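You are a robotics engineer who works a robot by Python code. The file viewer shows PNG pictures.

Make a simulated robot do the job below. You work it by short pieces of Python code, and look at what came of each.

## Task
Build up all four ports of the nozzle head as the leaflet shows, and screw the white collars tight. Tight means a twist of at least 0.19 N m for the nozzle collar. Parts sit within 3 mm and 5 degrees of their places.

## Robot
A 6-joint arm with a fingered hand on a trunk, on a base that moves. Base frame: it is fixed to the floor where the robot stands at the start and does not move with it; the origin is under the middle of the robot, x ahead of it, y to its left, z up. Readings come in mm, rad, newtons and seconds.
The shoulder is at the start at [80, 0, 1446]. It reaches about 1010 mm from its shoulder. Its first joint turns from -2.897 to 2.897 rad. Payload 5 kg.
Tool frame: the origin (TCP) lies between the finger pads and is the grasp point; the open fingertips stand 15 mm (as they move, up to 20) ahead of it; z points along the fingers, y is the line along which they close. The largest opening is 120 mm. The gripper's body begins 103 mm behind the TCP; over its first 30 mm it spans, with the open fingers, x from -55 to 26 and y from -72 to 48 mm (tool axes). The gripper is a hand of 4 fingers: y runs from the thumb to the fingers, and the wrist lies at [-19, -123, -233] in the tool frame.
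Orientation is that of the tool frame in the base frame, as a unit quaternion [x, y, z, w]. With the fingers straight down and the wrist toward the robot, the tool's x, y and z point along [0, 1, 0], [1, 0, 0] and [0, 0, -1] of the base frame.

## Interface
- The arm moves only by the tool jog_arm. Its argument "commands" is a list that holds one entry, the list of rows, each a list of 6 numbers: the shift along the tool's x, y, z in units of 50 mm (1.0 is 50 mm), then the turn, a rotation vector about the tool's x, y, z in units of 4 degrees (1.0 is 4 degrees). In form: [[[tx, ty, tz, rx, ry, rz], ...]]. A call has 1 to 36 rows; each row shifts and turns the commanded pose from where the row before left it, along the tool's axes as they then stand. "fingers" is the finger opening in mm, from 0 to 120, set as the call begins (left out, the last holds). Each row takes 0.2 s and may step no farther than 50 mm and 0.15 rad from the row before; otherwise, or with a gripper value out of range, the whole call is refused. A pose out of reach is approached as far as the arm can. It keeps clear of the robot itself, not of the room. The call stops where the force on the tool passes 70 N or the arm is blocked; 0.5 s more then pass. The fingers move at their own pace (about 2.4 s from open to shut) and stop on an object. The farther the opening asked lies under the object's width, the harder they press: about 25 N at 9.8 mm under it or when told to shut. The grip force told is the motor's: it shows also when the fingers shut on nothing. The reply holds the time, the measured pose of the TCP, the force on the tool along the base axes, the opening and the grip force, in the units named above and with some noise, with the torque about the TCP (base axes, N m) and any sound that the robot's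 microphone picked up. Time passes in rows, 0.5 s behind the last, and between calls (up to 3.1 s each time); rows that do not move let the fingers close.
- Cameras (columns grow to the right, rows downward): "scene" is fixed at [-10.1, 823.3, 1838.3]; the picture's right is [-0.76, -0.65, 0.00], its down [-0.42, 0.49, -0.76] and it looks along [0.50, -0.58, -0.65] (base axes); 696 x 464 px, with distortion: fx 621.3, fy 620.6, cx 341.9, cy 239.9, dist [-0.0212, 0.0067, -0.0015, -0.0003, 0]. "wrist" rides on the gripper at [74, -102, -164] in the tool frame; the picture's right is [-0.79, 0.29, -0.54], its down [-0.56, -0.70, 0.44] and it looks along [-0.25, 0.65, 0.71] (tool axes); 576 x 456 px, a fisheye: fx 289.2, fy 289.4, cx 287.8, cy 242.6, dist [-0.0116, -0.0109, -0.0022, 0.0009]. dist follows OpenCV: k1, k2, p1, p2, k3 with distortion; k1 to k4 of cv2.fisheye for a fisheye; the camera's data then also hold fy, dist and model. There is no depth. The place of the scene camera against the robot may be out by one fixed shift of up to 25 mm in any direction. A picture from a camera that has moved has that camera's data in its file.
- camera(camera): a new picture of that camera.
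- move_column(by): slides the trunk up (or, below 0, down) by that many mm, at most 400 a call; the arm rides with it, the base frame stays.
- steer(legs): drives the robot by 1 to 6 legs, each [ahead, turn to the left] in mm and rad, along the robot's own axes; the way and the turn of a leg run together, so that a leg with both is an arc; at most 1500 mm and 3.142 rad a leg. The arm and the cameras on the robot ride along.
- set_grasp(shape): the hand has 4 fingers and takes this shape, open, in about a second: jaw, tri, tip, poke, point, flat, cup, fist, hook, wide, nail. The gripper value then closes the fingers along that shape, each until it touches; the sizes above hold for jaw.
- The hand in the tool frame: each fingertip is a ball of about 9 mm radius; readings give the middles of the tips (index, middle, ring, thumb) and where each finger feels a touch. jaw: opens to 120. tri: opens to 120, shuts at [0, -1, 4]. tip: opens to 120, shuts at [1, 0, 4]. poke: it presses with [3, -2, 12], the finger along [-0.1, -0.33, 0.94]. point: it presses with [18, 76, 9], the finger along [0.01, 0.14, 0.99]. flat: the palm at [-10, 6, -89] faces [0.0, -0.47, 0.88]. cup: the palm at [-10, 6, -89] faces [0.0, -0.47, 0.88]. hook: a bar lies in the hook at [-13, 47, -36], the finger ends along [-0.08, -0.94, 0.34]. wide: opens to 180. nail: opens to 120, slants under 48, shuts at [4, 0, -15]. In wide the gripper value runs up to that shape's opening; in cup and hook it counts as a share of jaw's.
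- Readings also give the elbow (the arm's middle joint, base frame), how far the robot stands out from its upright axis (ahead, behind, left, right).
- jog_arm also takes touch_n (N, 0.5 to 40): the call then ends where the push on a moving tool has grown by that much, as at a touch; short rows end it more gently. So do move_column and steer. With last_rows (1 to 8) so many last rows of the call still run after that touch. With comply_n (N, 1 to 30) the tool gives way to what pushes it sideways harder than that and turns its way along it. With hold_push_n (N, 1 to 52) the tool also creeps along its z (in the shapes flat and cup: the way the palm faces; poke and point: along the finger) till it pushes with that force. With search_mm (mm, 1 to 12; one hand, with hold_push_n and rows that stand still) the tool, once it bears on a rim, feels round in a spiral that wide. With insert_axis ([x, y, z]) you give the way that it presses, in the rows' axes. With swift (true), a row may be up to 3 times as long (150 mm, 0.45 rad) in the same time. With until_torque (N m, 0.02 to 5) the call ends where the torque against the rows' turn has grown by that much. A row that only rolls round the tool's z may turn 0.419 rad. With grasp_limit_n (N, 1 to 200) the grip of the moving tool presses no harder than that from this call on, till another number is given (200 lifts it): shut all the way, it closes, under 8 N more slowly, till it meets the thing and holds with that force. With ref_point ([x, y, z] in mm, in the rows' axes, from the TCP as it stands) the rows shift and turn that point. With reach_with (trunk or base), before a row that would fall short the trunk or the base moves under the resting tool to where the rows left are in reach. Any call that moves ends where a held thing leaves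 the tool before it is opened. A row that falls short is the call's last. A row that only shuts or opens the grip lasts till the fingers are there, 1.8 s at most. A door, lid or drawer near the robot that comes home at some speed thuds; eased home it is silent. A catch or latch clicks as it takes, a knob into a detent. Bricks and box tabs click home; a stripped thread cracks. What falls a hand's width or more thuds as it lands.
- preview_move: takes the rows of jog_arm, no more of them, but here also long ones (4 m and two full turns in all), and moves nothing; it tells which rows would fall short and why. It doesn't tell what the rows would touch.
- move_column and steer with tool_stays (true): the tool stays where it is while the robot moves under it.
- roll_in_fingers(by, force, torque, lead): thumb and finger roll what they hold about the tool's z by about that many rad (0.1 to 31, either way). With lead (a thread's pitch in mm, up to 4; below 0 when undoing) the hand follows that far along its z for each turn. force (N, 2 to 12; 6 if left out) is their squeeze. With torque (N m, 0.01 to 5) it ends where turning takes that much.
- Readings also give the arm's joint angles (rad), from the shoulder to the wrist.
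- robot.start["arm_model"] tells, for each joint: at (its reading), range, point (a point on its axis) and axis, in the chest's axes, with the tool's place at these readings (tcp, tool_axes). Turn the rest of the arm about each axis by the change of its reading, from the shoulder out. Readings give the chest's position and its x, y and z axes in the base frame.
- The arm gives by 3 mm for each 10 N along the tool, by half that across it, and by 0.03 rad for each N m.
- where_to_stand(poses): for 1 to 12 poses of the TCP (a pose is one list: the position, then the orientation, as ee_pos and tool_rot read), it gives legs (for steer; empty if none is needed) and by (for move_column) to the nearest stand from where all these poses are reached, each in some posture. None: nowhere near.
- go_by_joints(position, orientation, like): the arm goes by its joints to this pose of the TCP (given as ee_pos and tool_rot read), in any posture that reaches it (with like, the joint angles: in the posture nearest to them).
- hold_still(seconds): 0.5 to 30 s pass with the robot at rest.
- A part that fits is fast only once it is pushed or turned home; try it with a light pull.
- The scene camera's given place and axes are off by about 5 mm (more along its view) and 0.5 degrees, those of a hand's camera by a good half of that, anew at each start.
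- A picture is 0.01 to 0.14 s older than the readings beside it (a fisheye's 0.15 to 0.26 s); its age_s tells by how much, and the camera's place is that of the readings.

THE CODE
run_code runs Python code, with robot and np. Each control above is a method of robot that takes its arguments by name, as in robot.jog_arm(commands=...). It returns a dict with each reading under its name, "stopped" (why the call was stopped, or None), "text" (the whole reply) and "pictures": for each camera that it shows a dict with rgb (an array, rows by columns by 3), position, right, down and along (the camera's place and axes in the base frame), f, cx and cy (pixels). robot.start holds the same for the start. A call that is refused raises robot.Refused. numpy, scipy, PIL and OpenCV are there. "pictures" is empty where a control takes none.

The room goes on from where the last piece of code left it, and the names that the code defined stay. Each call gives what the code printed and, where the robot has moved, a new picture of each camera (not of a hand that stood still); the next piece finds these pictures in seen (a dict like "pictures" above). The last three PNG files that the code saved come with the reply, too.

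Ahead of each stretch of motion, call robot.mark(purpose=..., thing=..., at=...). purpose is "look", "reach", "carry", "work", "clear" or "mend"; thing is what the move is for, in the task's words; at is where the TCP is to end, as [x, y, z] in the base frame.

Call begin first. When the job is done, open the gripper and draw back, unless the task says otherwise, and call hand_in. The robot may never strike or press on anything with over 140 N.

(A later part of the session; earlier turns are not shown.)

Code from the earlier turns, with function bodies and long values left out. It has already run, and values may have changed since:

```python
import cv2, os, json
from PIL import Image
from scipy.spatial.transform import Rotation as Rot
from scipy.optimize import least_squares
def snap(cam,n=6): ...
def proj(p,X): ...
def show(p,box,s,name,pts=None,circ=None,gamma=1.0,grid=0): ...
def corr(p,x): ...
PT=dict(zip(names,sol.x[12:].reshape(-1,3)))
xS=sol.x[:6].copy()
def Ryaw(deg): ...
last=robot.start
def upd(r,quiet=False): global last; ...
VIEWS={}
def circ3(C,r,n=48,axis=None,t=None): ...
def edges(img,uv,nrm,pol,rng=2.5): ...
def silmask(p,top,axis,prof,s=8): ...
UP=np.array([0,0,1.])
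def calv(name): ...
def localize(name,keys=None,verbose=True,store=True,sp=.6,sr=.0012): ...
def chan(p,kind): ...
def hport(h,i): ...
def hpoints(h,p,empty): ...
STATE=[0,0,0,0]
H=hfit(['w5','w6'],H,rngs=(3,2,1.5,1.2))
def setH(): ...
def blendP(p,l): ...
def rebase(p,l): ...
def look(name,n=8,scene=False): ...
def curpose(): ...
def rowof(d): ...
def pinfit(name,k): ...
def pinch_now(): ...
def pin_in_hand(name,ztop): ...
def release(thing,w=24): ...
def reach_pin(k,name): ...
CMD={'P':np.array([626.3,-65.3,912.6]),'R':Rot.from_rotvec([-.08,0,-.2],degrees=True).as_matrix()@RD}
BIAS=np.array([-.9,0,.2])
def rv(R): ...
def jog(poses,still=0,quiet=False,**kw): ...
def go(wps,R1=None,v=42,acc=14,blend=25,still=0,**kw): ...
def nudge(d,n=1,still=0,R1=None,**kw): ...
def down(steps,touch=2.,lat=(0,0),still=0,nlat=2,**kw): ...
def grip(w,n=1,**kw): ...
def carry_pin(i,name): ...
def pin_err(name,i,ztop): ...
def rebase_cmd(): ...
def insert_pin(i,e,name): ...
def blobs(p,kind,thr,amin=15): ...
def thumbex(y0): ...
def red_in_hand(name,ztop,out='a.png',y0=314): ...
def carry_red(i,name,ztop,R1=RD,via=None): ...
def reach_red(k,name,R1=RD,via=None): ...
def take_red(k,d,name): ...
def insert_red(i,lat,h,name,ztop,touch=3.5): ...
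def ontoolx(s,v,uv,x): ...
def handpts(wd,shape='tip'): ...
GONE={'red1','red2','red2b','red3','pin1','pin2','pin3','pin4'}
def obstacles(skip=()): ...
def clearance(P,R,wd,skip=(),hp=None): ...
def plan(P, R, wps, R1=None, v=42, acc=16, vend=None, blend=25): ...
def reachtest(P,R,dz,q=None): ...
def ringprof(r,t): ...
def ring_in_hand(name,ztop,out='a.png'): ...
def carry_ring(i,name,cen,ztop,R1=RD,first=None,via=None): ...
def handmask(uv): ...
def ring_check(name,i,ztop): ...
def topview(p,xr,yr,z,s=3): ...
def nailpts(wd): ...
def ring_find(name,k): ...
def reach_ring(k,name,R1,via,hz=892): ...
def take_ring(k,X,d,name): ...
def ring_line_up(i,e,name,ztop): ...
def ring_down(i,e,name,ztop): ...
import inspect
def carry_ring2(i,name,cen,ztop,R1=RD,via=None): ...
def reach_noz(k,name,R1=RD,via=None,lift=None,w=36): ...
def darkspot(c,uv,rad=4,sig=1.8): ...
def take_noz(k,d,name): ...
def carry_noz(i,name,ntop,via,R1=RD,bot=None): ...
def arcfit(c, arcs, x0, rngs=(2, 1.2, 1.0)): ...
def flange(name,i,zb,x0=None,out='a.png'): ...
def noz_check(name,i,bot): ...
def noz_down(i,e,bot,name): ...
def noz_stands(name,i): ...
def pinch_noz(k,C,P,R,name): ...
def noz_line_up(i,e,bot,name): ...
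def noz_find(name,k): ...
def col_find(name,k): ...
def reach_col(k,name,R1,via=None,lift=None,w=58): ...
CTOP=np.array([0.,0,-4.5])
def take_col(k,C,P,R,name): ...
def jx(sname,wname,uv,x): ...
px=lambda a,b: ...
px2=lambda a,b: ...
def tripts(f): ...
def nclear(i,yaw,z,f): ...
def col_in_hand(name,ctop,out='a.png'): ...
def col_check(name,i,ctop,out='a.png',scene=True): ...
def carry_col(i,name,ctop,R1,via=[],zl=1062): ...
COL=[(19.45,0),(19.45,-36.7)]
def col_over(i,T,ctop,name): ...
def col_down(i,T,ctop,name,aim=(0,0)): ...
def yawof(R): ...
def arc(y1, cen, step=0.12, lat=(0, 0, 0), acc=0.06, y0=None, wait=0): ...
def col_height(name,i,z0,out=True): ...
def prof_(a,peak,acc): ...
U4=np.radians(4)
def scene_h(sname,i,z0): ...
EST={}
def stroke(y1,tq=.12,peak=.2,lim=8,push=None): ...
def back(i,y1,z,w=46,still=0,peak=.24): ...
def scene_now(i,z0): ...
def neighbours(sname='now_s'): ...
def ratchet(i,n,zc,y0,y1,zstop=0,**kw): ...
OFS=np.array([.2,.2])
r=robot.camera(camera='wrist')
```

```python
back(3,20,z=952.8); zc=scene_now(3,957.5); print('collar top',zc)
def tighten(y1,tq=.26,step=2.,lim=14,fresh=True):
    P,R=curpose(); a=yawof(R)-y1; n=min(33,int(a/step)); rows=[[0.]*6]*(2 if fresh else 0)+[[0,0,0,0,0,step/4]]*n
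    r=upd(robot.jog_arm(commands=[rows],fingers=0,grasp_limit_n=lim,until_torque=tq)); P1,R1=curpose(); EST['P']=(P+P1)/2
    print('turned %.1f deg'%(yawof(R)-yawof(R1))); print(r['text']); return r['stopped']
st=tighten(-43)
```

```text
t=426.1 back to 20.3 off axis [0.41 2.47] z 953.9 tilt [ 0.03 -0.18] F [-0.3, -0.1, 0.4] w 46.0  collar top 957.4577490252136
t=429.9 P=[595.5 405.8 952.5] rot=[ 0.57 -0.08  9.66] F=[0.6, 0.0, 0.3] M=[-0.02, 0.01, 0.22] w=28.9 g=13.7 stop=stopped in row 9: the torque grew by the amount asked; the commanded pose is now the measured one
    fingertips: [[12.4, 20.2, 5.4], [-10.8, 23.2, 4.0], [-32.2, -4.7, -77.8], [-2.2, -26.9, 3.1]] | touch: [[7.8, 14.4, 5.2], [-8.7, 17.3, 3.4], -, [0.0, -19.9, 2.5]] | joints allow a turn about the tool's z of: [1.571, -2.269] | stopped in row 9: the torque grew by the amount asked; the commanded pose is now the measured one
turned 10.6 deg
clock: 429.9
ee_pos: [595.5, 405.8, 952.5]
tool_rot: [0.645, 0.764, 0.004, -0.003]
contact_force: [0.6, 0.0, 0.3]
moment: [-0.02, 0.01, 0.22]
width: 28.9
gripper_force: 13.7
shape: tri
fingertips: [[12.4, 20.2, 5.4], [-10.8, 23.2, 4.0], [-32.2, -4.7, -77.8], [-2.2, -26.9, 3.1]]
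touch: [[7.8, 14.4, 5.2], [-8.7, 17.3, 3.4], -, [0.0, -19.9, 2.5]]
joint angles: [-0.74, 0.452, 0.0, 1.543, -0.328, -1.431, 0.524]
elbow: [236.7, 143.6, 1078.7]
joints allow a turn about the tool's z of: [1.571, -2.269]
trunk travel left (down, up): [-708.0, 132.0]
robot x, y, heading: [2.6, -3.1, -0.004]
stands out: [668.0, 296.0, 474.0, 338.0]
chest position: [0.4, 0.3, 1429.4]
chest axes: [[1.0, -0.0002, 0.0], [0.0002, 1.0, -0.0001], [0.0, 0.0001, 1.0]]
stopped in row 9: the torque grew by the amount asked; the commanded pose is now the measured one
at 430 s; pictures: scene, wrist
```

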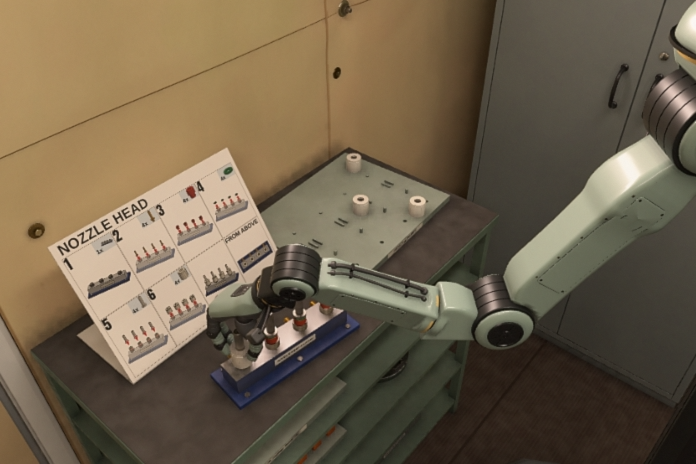

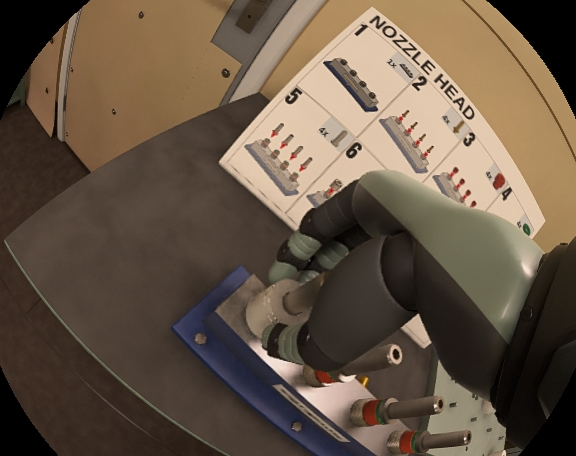

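```python
look('w108',n=16,scene=True)
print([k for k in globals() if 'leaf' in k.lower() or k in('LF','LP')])
ims=[]
for v,box in [('w72',(0,105,60,215)),('w73',(0,95,60,205)),('w98g',(245,65,315,150)),('w102',(255,120,335,190)),('w74',(240,150,340,250)),('w95',(210,105,295,195))]:
    cx,cy=(box[0]+box[2])//2,(box[1]+box[3])//2
    ims.append(show(VIEWS[v],(cx-50,cy-55,cx+50,cy+55),5,None))
Image.fromarray(np.vstack([np.hstack(ims[:3]),np.hstack(ims[3:])])).save('a.png')
s=corr(VIEWS['w108_s'],xS); show(s,(205,255,365,385),7,'c.png',grid=10,gamma=.8)
```

```text
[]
at 430 s; pictures: a.png, c.png
```

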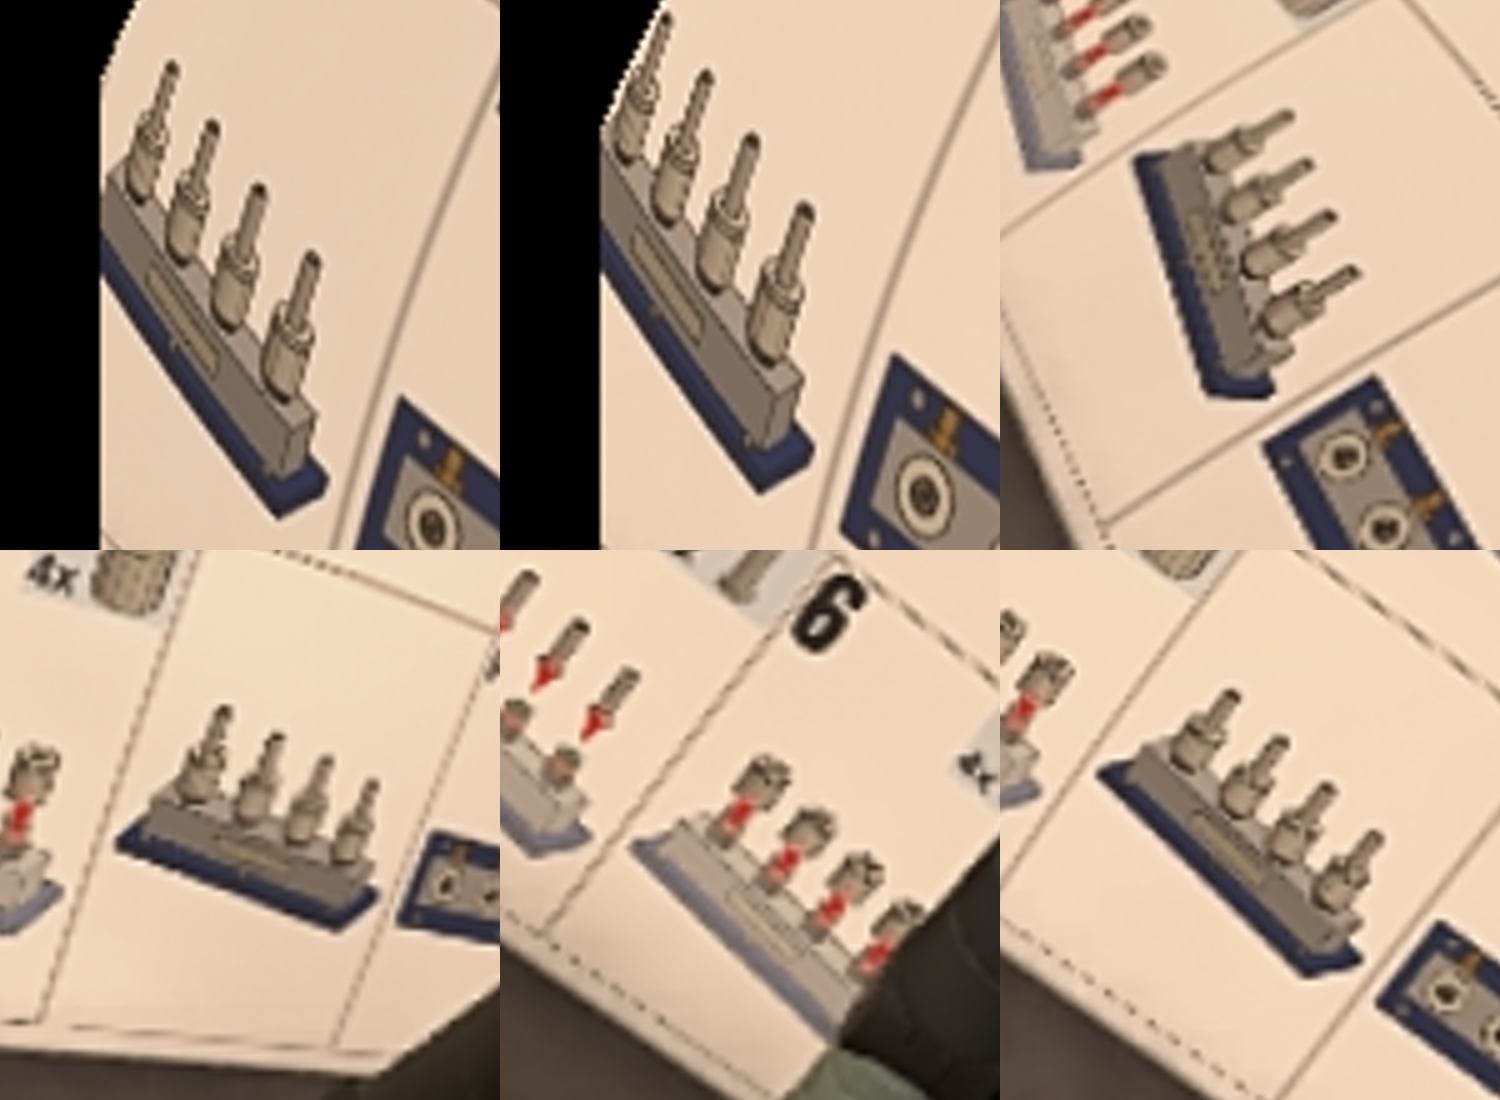

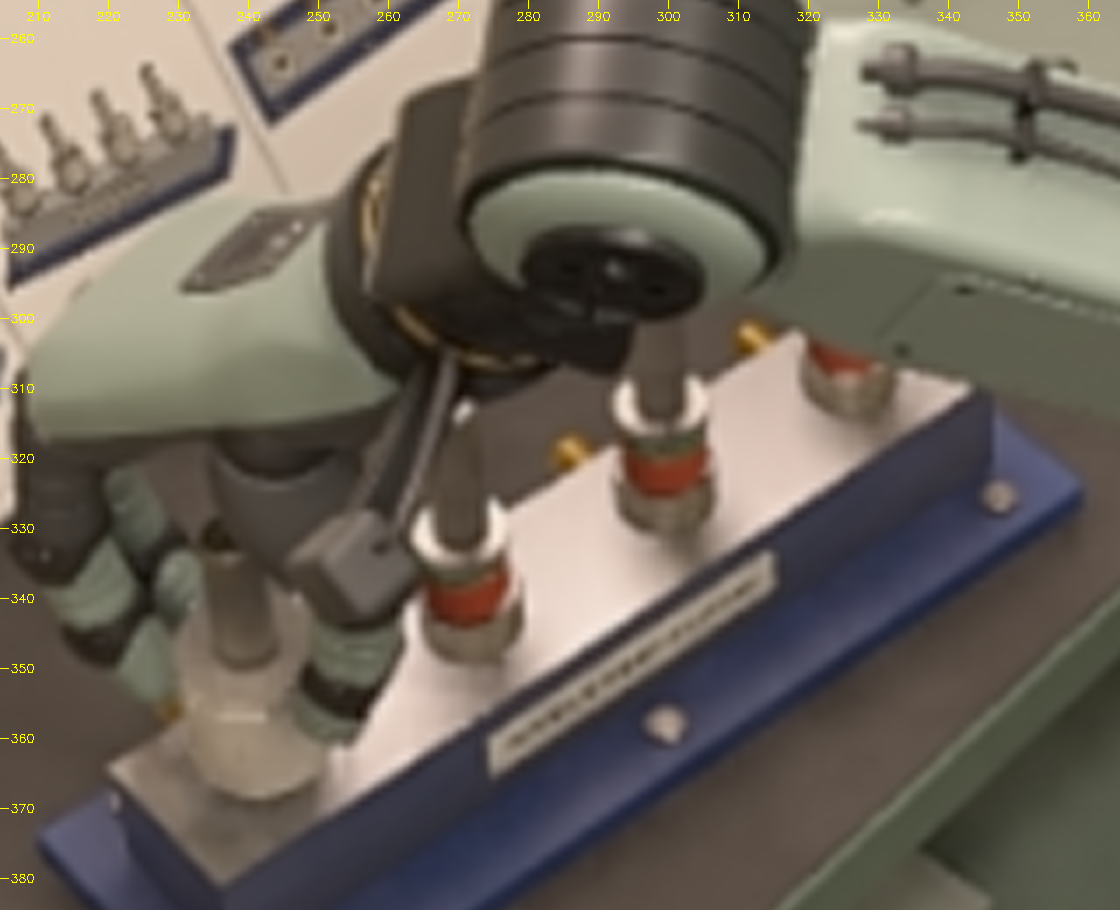

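```python
A0=np.array([751,131,865.]); ev=np.array([149,0,262.]); ev/=np.linalg.norm(ev); eu=np.array([0,-1.,0])
def leaf(v,u0,u1,v0,v1,s,A0=A0,eu=eu,ev=ev):
    c=calv(v); U,V=np.meshgrid(np.arange(u0,u1,1/s),np.arange(v1,v0,-1/s)); X=A0+U[...,None]*eu+V[...,None]*ev
    uv=proj(c,X.reshape(-1,3)).reshape(U.shape+(2,)).astype(np.float32)
    return np.clip(cv2.remap(c['f32'],uv[...,0],uv[...,1],cv2.INTER_CUBIC),0,255).astype(np.uint8)
ims=[leaf(v,-225,-95,5,135,6) for v in ['w72','w73','w97','w98g']]
Image.fromarray(np.vstack([np.hstack(ims[:2]),np.hstack(ims[2:])])).save('a.png')
```

```text
at 430 s; pictures: a.png
```

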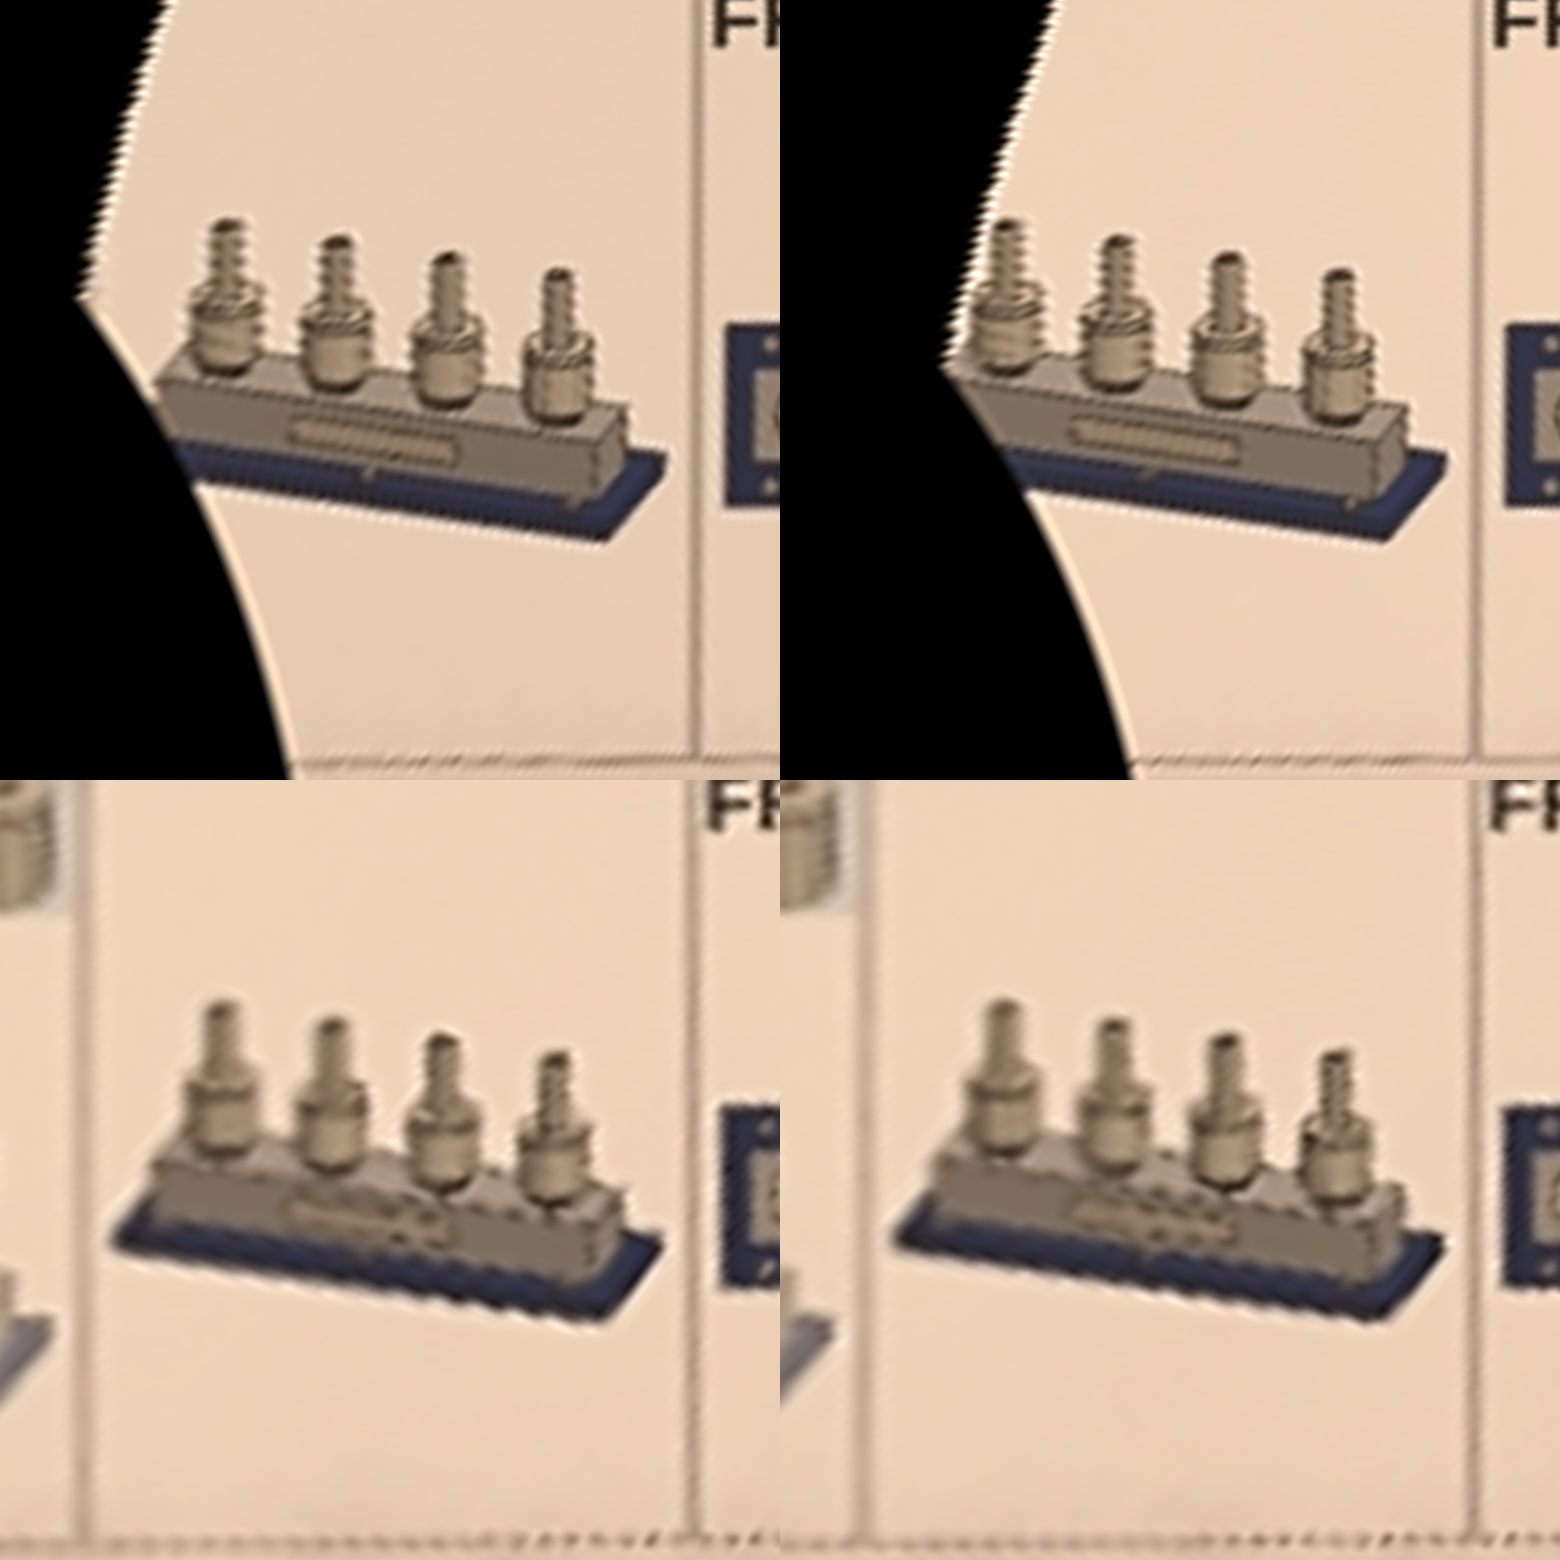

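```python
S=24; acc=[]
ref=None
for v in ['w72','w73','w73g']:
    for j in (1,2,3):
        u=-225+(228+110.2*j)/6; vv=135-(300+16.5*j)/6
        im=leaf(v,u-12,u+12,vv-20,vv+18,S).astype(np.float32)[:912,:576]
        g=cv2.GaussianBlur(im.mean(2),(0,0),6)
        if ref is None: ref=g
        W=np.eye(2,3,dtype=np.float32); m=np.zeros(g.shape,np.uint8); m[60:800,120:456]=1
        cc_,W=cv2.findTransformECC(ref,g,W,cv2.MOTION_TRANSLATION,(3,100,1e-5),m,1)
        acc.append(cv2.warpAffine(im,W,(576,912),flags=cv2.INTER_LINEAR|cv2.WARP_INVERSE_MAP,borderMode=cv2.BORDER_REPLICATE))
av=np.mean(acc,0); av=np.clip(av+1.2*(av-cv2.GaussianBlur(av,(0,0),10)),0,255).astype(np.uint8)
k=1.704*4; el=np.radians(27.3); ov=av.copy()
def ell(im,cx,y0,z,r): cv2.ellipse(im,(int(cx),int(y0-(z-911.6)*k*np.cos(el))),(int(r*k),int(r*k*np.sin(el))),0,0,360,(0,255,255),1,cv2.LINE_AA)
y0=688
for z,r in [(911.6,14.2),(920.2,19.45),(957.4,19.45),(957.4,8.7),(1001.6,6.85)]: ell(ov,288,y0,z,r)
Image.fromarray(np.hstack([av,ov])).save('a.png')
```

```text
at 430 s; pictures: a.png
```

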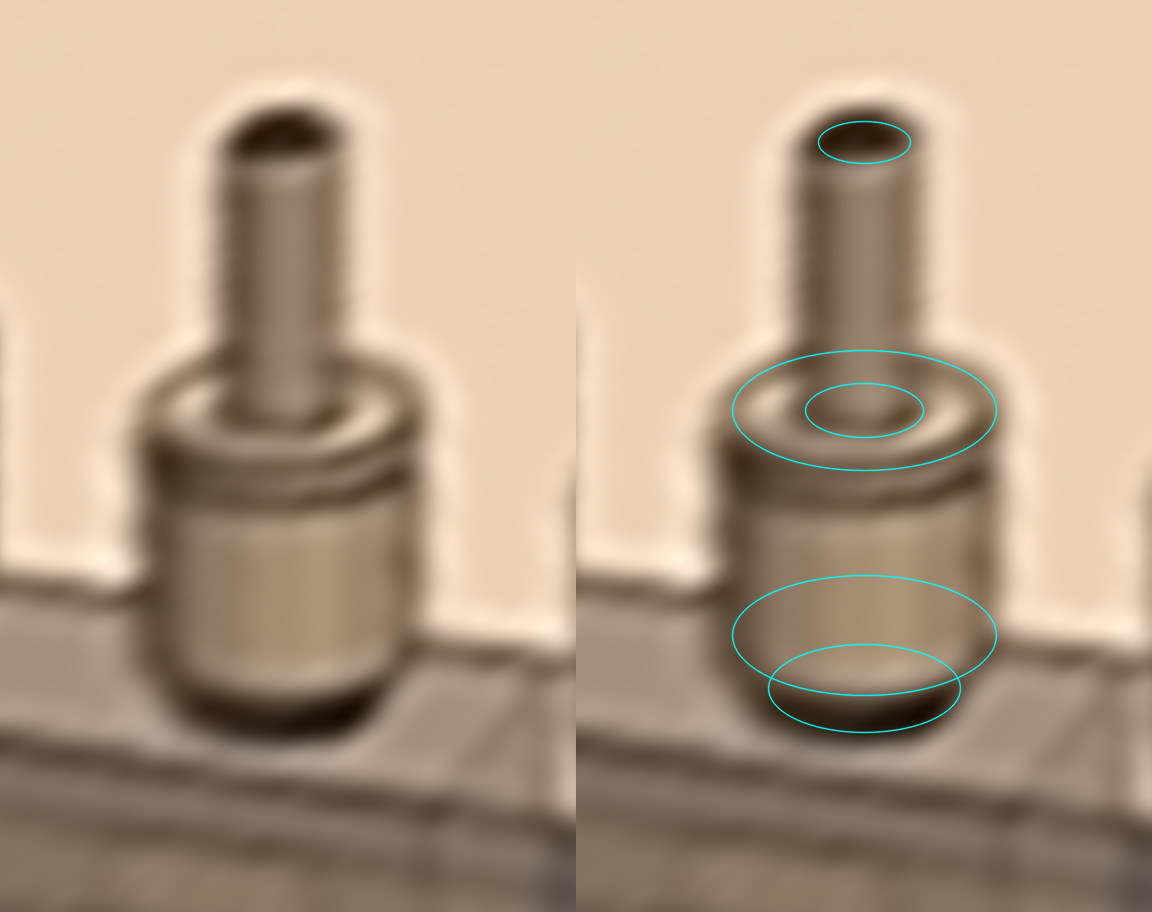

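```python
r=upd(robot.jog_arm(commands=[[[0,0,0,0,0,1.25/4]]*2+[[0.]*6]*2]),True); print(r['text'])
r=upd(robot.hold_still(seconds=.5),True); print(r['text'])
```

```text
clock: 430.8
ee_pos: [595.5, 405.8, 952.6]
tool_rot: [0.661, 0.751, 0.005, -0.004]
contact_force: [-0.1, -1.1, -0.2]
mean force: [-0.22, 0.14, 0.45]
moment: [0.02, 0.04, 0.35]
width: 28.6
gripper_force: 14.4
shape: tri
fingertips: [[12.4, 20.2, 5.4], [-12.5, 23.4, 3.6], [-32.2, -4.7, -77.8], [-1.1, -27.2, 3.2]]
touch: [[7.9, 14.9, 4.9], [-8.8, 17.5, 4.0], -, [0.6, -19.8, 2.8]]
joint angles: [-0.749, 0.459, 0.0, 1.534, -0.354, -1.445, 0.571]
elbow: [237.1, 144.9, 1080.2]
joints allow a turn about the tool's z of: [1.571, -2.269]
trunk travel left (down, up): [-708.0, 132.0]
robot x, y, heading: [2.6, -3.1, -0.004]
stands out: [668.0, 296.0, 479.0, 338.0]
chest position: [0.4, 0.2, 1429.4]
chest axes: [[1.0, 0.0, 0.0], [0.0, 1.0, 0.0], [0.0, 0.0, 1.0]]
clock: 431.3
ee_pos: [595.5, 406.0, 952.5]
tool_rot: [0.661, 0.751, 0.005, -0.004]
contact_force: [-0.4, -0.8, 0.1]
mean force: [-0.13, -0.51, 0.38]
moment: [-0.01, 0.03, 0.31]
width: 28.7
gripper_force: 14.2
shape: tri
fingertips: [[11.1, 19.8, 5.3], [-12.5, 23.4, 3.6], [-32.2, -4.7, -77.8], [-1.1, -27.2, 3.2]]
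touch: [[7.7, 15.6, 5.2], [-8.7, 16.9, 3.8], -, [0.1, -19.8, 3.5]]
joint angles: [-0.749, 0.459, 0.0, 1.534, -0.354, -1.445, 0.569]
elbow: [237.1, 144.9, 1080.2]
trunk travel left (down, up): [-708.0, 132.0]
robot x, y, heading: [2.6, -3.1, -0.004]
stands out: [668.0, 296.0, 479.0, 338.0]
chest position: [0.5, 0.3, 1429.4]
chest axes: [[1.0, 0.0, 0.0], [0.0, 1.0, -0.0001], [0.0, 0.0001, 1.0]]
at 431 s; pictures: scene, wrist
```

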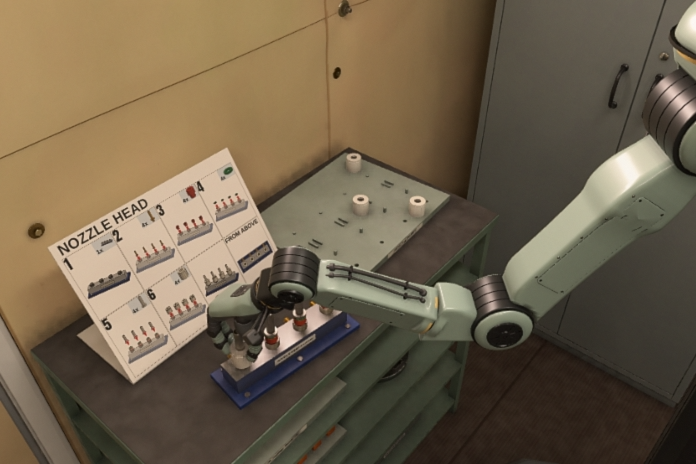

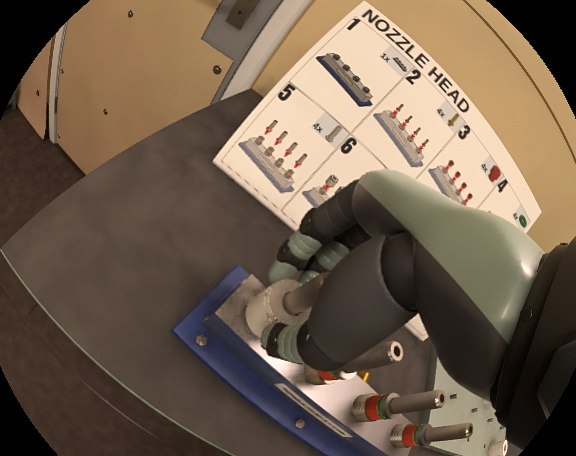

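```python
STATE[3]=3
def leave_col():
    P,R=curpose(); robot.mark(purpose='clear',thing='white collar',at=[float(v) for v in np.r_[P[:2],1030]])
    return grip(56,n=1)
def reach_col(k,name,R1,via=None,lift=1050,w=56):
    tg=PT[k]-R1@CTOP; robot.mark(purpose='reach',thing='white collar',at=[float(v) for v in tg])
    rebase_cmd(); P=CMD['P']+BIAS
    go([np.r_[P[:2],lift]]+(via or [])+[tg+[0,0,75],tg+[0,0,22]],R1,still=3,blend=24,acc=13)
    look(name,scene=True); P,R=localize(name,sp=.35,sr=.001); C,ok=col_find(name,k); print('collar in tool',R.T@(C-P),ok)
    show(corr(VIEWS[name+'_s'],xS),(215,260,365,390),7,'b.png',grid=10,gamma=.8)
    show(calv(name),(215,235,355,375),7,'a.png',circ=[silmask(calv(name),C,UP,COL)[1]],grid=10,gamma=.8)
    return C,P,R,ok
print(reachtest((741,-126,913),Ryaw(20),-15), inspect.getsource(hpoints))
CTOP=np.array([0.,-.8,-4.5])
leave_col()
C,P,R,ok=reach_col('colB','w109',Ryaw(18),via=[(680,150,1045)])
```

```text
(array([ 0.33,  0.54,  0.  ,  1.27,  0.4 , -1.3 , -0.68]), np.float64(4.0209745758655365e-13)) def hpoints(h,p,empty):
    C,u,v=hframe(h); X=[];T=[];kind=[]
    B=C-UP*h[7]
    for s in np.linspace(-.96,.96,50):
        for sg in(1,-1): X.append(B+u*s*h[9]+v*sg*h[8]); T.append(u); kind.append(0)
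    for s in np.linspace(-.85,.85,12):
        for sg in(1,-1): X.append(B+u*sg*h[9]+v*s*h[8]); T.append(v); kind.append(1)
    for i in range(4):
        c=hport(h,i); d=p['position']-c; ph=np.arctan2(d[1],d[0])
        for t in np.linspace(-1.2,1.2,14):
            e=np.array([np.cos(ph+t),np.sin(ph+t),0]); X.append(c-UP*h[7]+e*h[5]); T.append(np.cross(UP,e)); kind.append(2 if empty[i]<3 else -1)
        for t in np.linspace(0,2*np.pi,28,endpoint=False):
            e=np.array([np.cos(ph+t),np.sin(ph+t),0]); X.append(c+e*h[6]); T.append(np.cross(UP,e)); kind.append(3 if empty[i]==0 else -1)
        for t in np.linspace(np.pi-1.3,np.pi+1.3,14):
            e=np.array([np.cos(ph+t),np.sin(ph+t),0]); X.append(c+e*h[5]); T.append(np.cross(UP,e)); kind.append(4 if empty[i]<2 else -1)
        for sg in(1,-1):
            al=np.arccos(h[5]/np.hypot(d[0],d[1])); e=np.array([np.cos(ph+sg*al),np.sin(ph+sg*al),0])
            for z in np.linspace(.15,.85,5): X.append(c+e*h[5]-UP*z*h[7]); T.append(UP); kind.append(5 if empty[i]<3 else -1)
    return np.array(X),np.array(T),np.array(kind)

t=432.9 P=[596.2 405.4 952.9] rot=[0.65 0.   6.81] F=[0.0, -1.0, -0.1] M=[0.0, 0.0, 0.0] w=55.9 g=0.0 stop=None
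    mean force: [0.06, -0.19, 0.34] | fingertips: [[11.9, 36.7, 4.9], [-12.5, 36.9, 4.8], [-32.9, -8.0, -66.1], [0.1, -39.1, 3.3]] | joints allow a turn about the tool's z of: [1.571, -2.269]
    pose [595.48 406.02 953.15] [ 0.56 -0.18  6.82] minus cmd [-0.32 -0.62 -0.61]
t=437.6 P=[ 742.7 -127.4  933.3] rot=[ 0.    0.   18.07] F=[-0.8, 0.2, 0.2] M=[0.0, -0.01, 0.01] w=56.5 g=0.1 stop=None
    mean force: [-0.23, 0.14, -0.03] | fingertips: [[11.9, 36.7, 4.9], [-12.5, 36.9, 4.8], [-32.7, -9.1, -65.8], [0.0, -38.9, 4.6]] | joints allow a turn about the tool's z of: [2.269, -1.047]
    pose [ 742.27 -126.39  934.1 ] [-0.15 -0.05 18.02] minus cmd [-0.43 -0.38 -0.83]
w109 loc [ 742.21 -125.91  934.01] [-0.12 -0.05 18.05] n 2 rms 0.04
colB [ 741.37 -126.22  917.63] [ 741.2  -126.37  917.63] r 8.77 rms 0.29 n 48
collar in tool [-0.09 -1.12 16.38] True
at 438 s; pictures: scene, wrist, b.png, a.png
```

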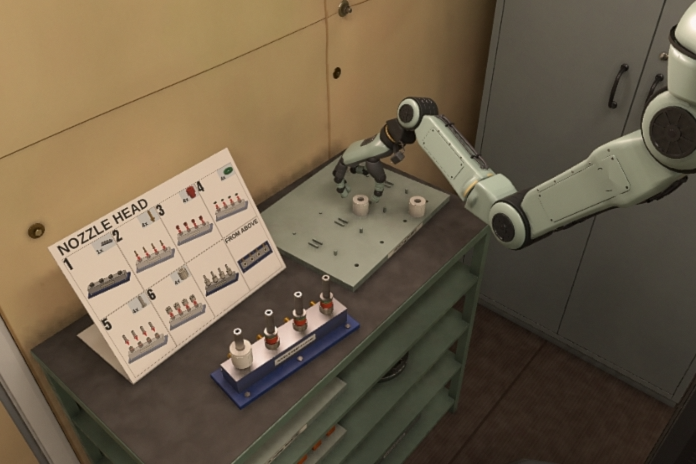

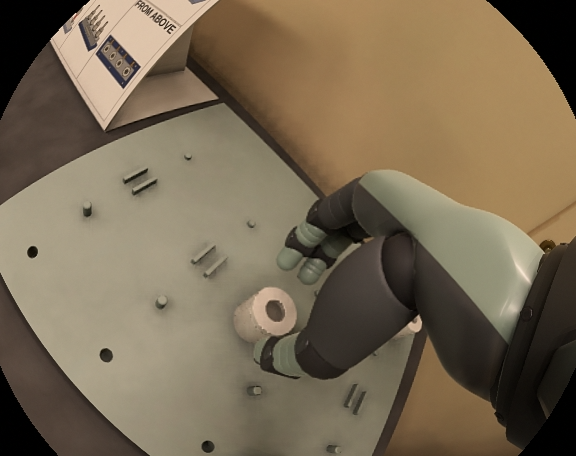

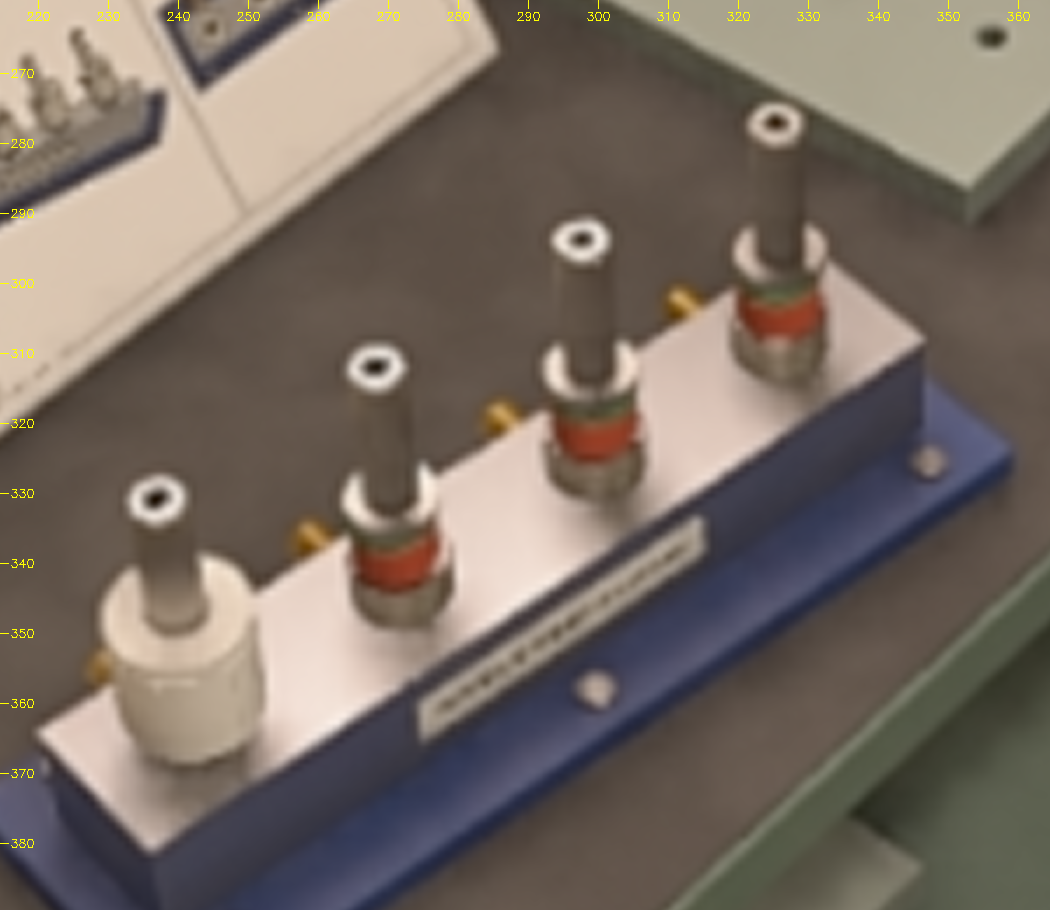

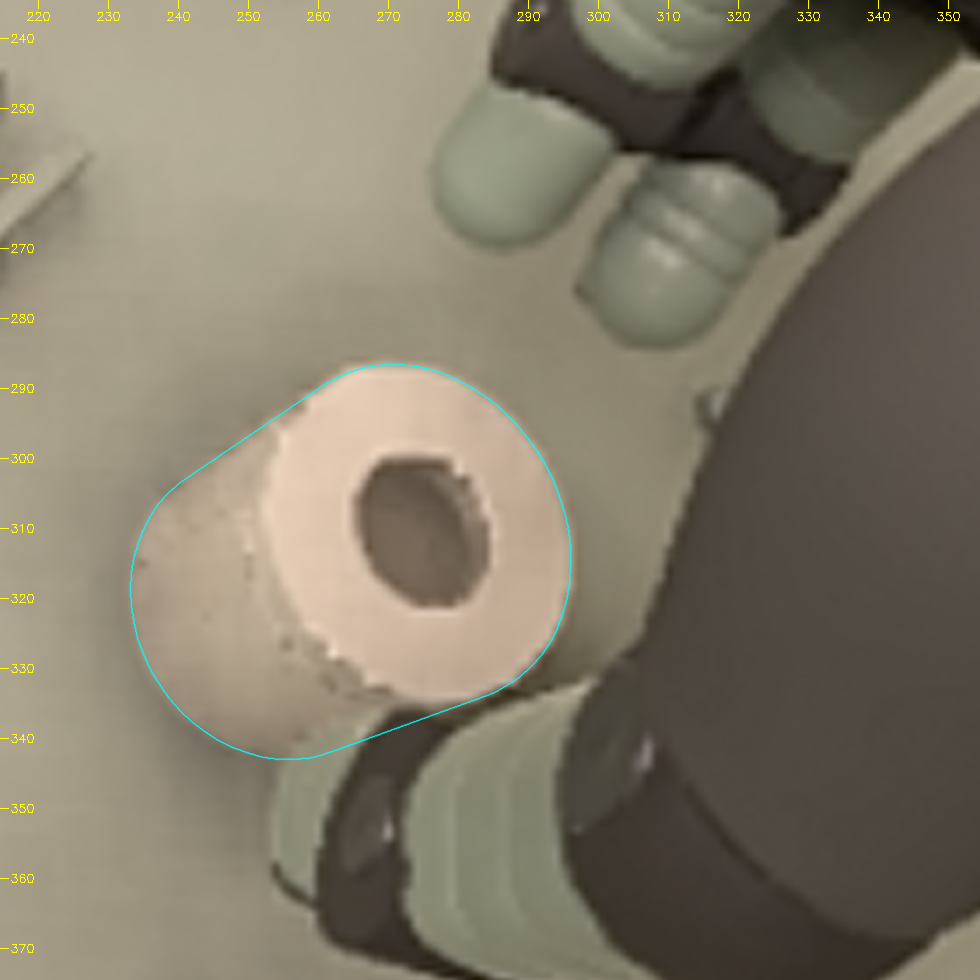

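```python
print([(y,nclear(2,y,953,0),nclear(2,y,953,.55)) for y in (-43,36,40,44)])
ctop=take_col('colB',C,P,R,'w110'); GONE.add('colB')
assert last['gripper_force']>4 and last['width']>22 and np.linalg.norm(ctop[:2]-CTOP[:2])<3
T,B,ctop=carry_col(2,'w111',ctop,Ryaw(39),via=[(665,130,1066)])
```

```text
[(-43, [np.float64(6.6), np.float64(26.2)], [np.float64(5.3), np.float64(26.0)]), (36, [np.float64(20.7), np.float64(11.3)], [np.float64(19.8), np.float64(9.4)]), (40, [np.float64(18.3), np.float64(9.5)], [np.float64(17.1), np.float64(7.0)]), (44, [np.float64(16.0), np.float64(7.9)], [np.float64(14.5), np.float64(4.7)])]
t=438.9 P=[ 743.3 -127.6  912.5] rot=[ 0.    0.   18.14] F=[0.3, -0.2, 0.8] M=[-0.01, 0.0, 0.03] w=56.5 g=0.0 stop=None
    mean force: [0.42, 0.1, 0.04] | fingertips: [[11.9, 36.7, 4.9], [-12.5, 36.9, 4.8], [-32.7, -9.1, -65.8], [0.0, -38.9, 4.6]] | joints allow a turn about the tool's z of: [2.269, -0.873]
    pose [ 743.47 -125.88  913.21] [-0.09 -0.04 18.06] minus cmd [0.96 0.7  0.08]
w110 loc [ 743.57 -125.09  913.33] [-0.05 -0.05 18.09] n 2 rms 0.04
colB [ 741.22 -126.01  917.63] [ 740.93 -126.21  917.63] r 8.67 rms 0.27 n 48
collar in tool [-0.25 -2.86 -4.3 ] True
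t=440.6 P=[ 741.5 -126.6  912.3] rot=[-0.08 -0.08 17.98] F=[-0.1, 0.6, -0.6] M=[0.02, -0.01, -0.02] w=31.5 g=5.3 stop=None
    mean force: [0.22, -0.02, 0.1] | fingertips: [[11.9, 21.8, 4.8], [-12.2, 22.6, 4.1], [-32.9, -7.6, -69.7], [0.4, -27.6, 3.6]] | touch: [[8.3, 16.1, 5.1], [-8.1, 16.1, 4.0], -, [-0.5, -19.6, 3.4]] | joints allow a turn about the tool's z of: [2.269, -0.873]
    pose [ 741.49 -126.53  913.19] [-0.04  0.09 18.04] minus cmd [0.49 0.75 0.07]
w110g loc [ 741.9  -126.25  912.98] [-0.04  0.06 18.06] n 2 rms 0.06
colB [ 740.22 -126.14  917.63] [ 739.74 -126.78  917.63] r 8.56 rms 0.35 n 47
top in tool [ 0.16 -2.23 -4.65] before [ 0.34 -0.92 -4.65]
t=445.0 P=[ 586.   337.4 1043.9] rot=[ 0.    0.   39.07] F=[-0.4, -0.1, 0.0] M=[-0.01, 0.03, 0.02] w=29.3 g=6.9 stop=None
    mean force: [-0.02, -0.01, -0.06] | fingertips: [[11.2, 21.2, 5.1], [-11.7, 23.1, 5.1], [-33.0, -4.6, -78.4], [-0.2, -27.1, 2.8]] | touch: [[7.7, 15.3, 3.8], [-8.4, 15.3, 4.7], -, [-0.2, -19.8, 4.3]] | joints allow a turn about the tool's z of: [1.396, -1.396]
    pose [ 586.14  337.88 1044.84] [-0.08 -0.2  39.02] minus cmd [-1.48  0.21  3.29]
w111 pose [ 586.34  337.81 1044.83] [-0.11 -0.21 39.03] d [0.11 0.04 0.12] n 135 med 0.15
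w111 top [ 0.04 -1.21 -4.64] bottom [-0.63 -1.76 32.05] lean deg [-1.05 -0.86] rms 0.24 n 39
hole [ 0.09 -1.17 -4.65] r 8.65 rms 0.25
top - nozzle tip [ 0.47  0.69 47.87] bottom - nozzle tip [ 0.61 -0.2  11.18] bottom - rim [ 0.17 -0.58 85.74] lean [ 0.22 -1.39]
at 445 s; pictures: scene, wrist, b.png, a.png, c.png
```

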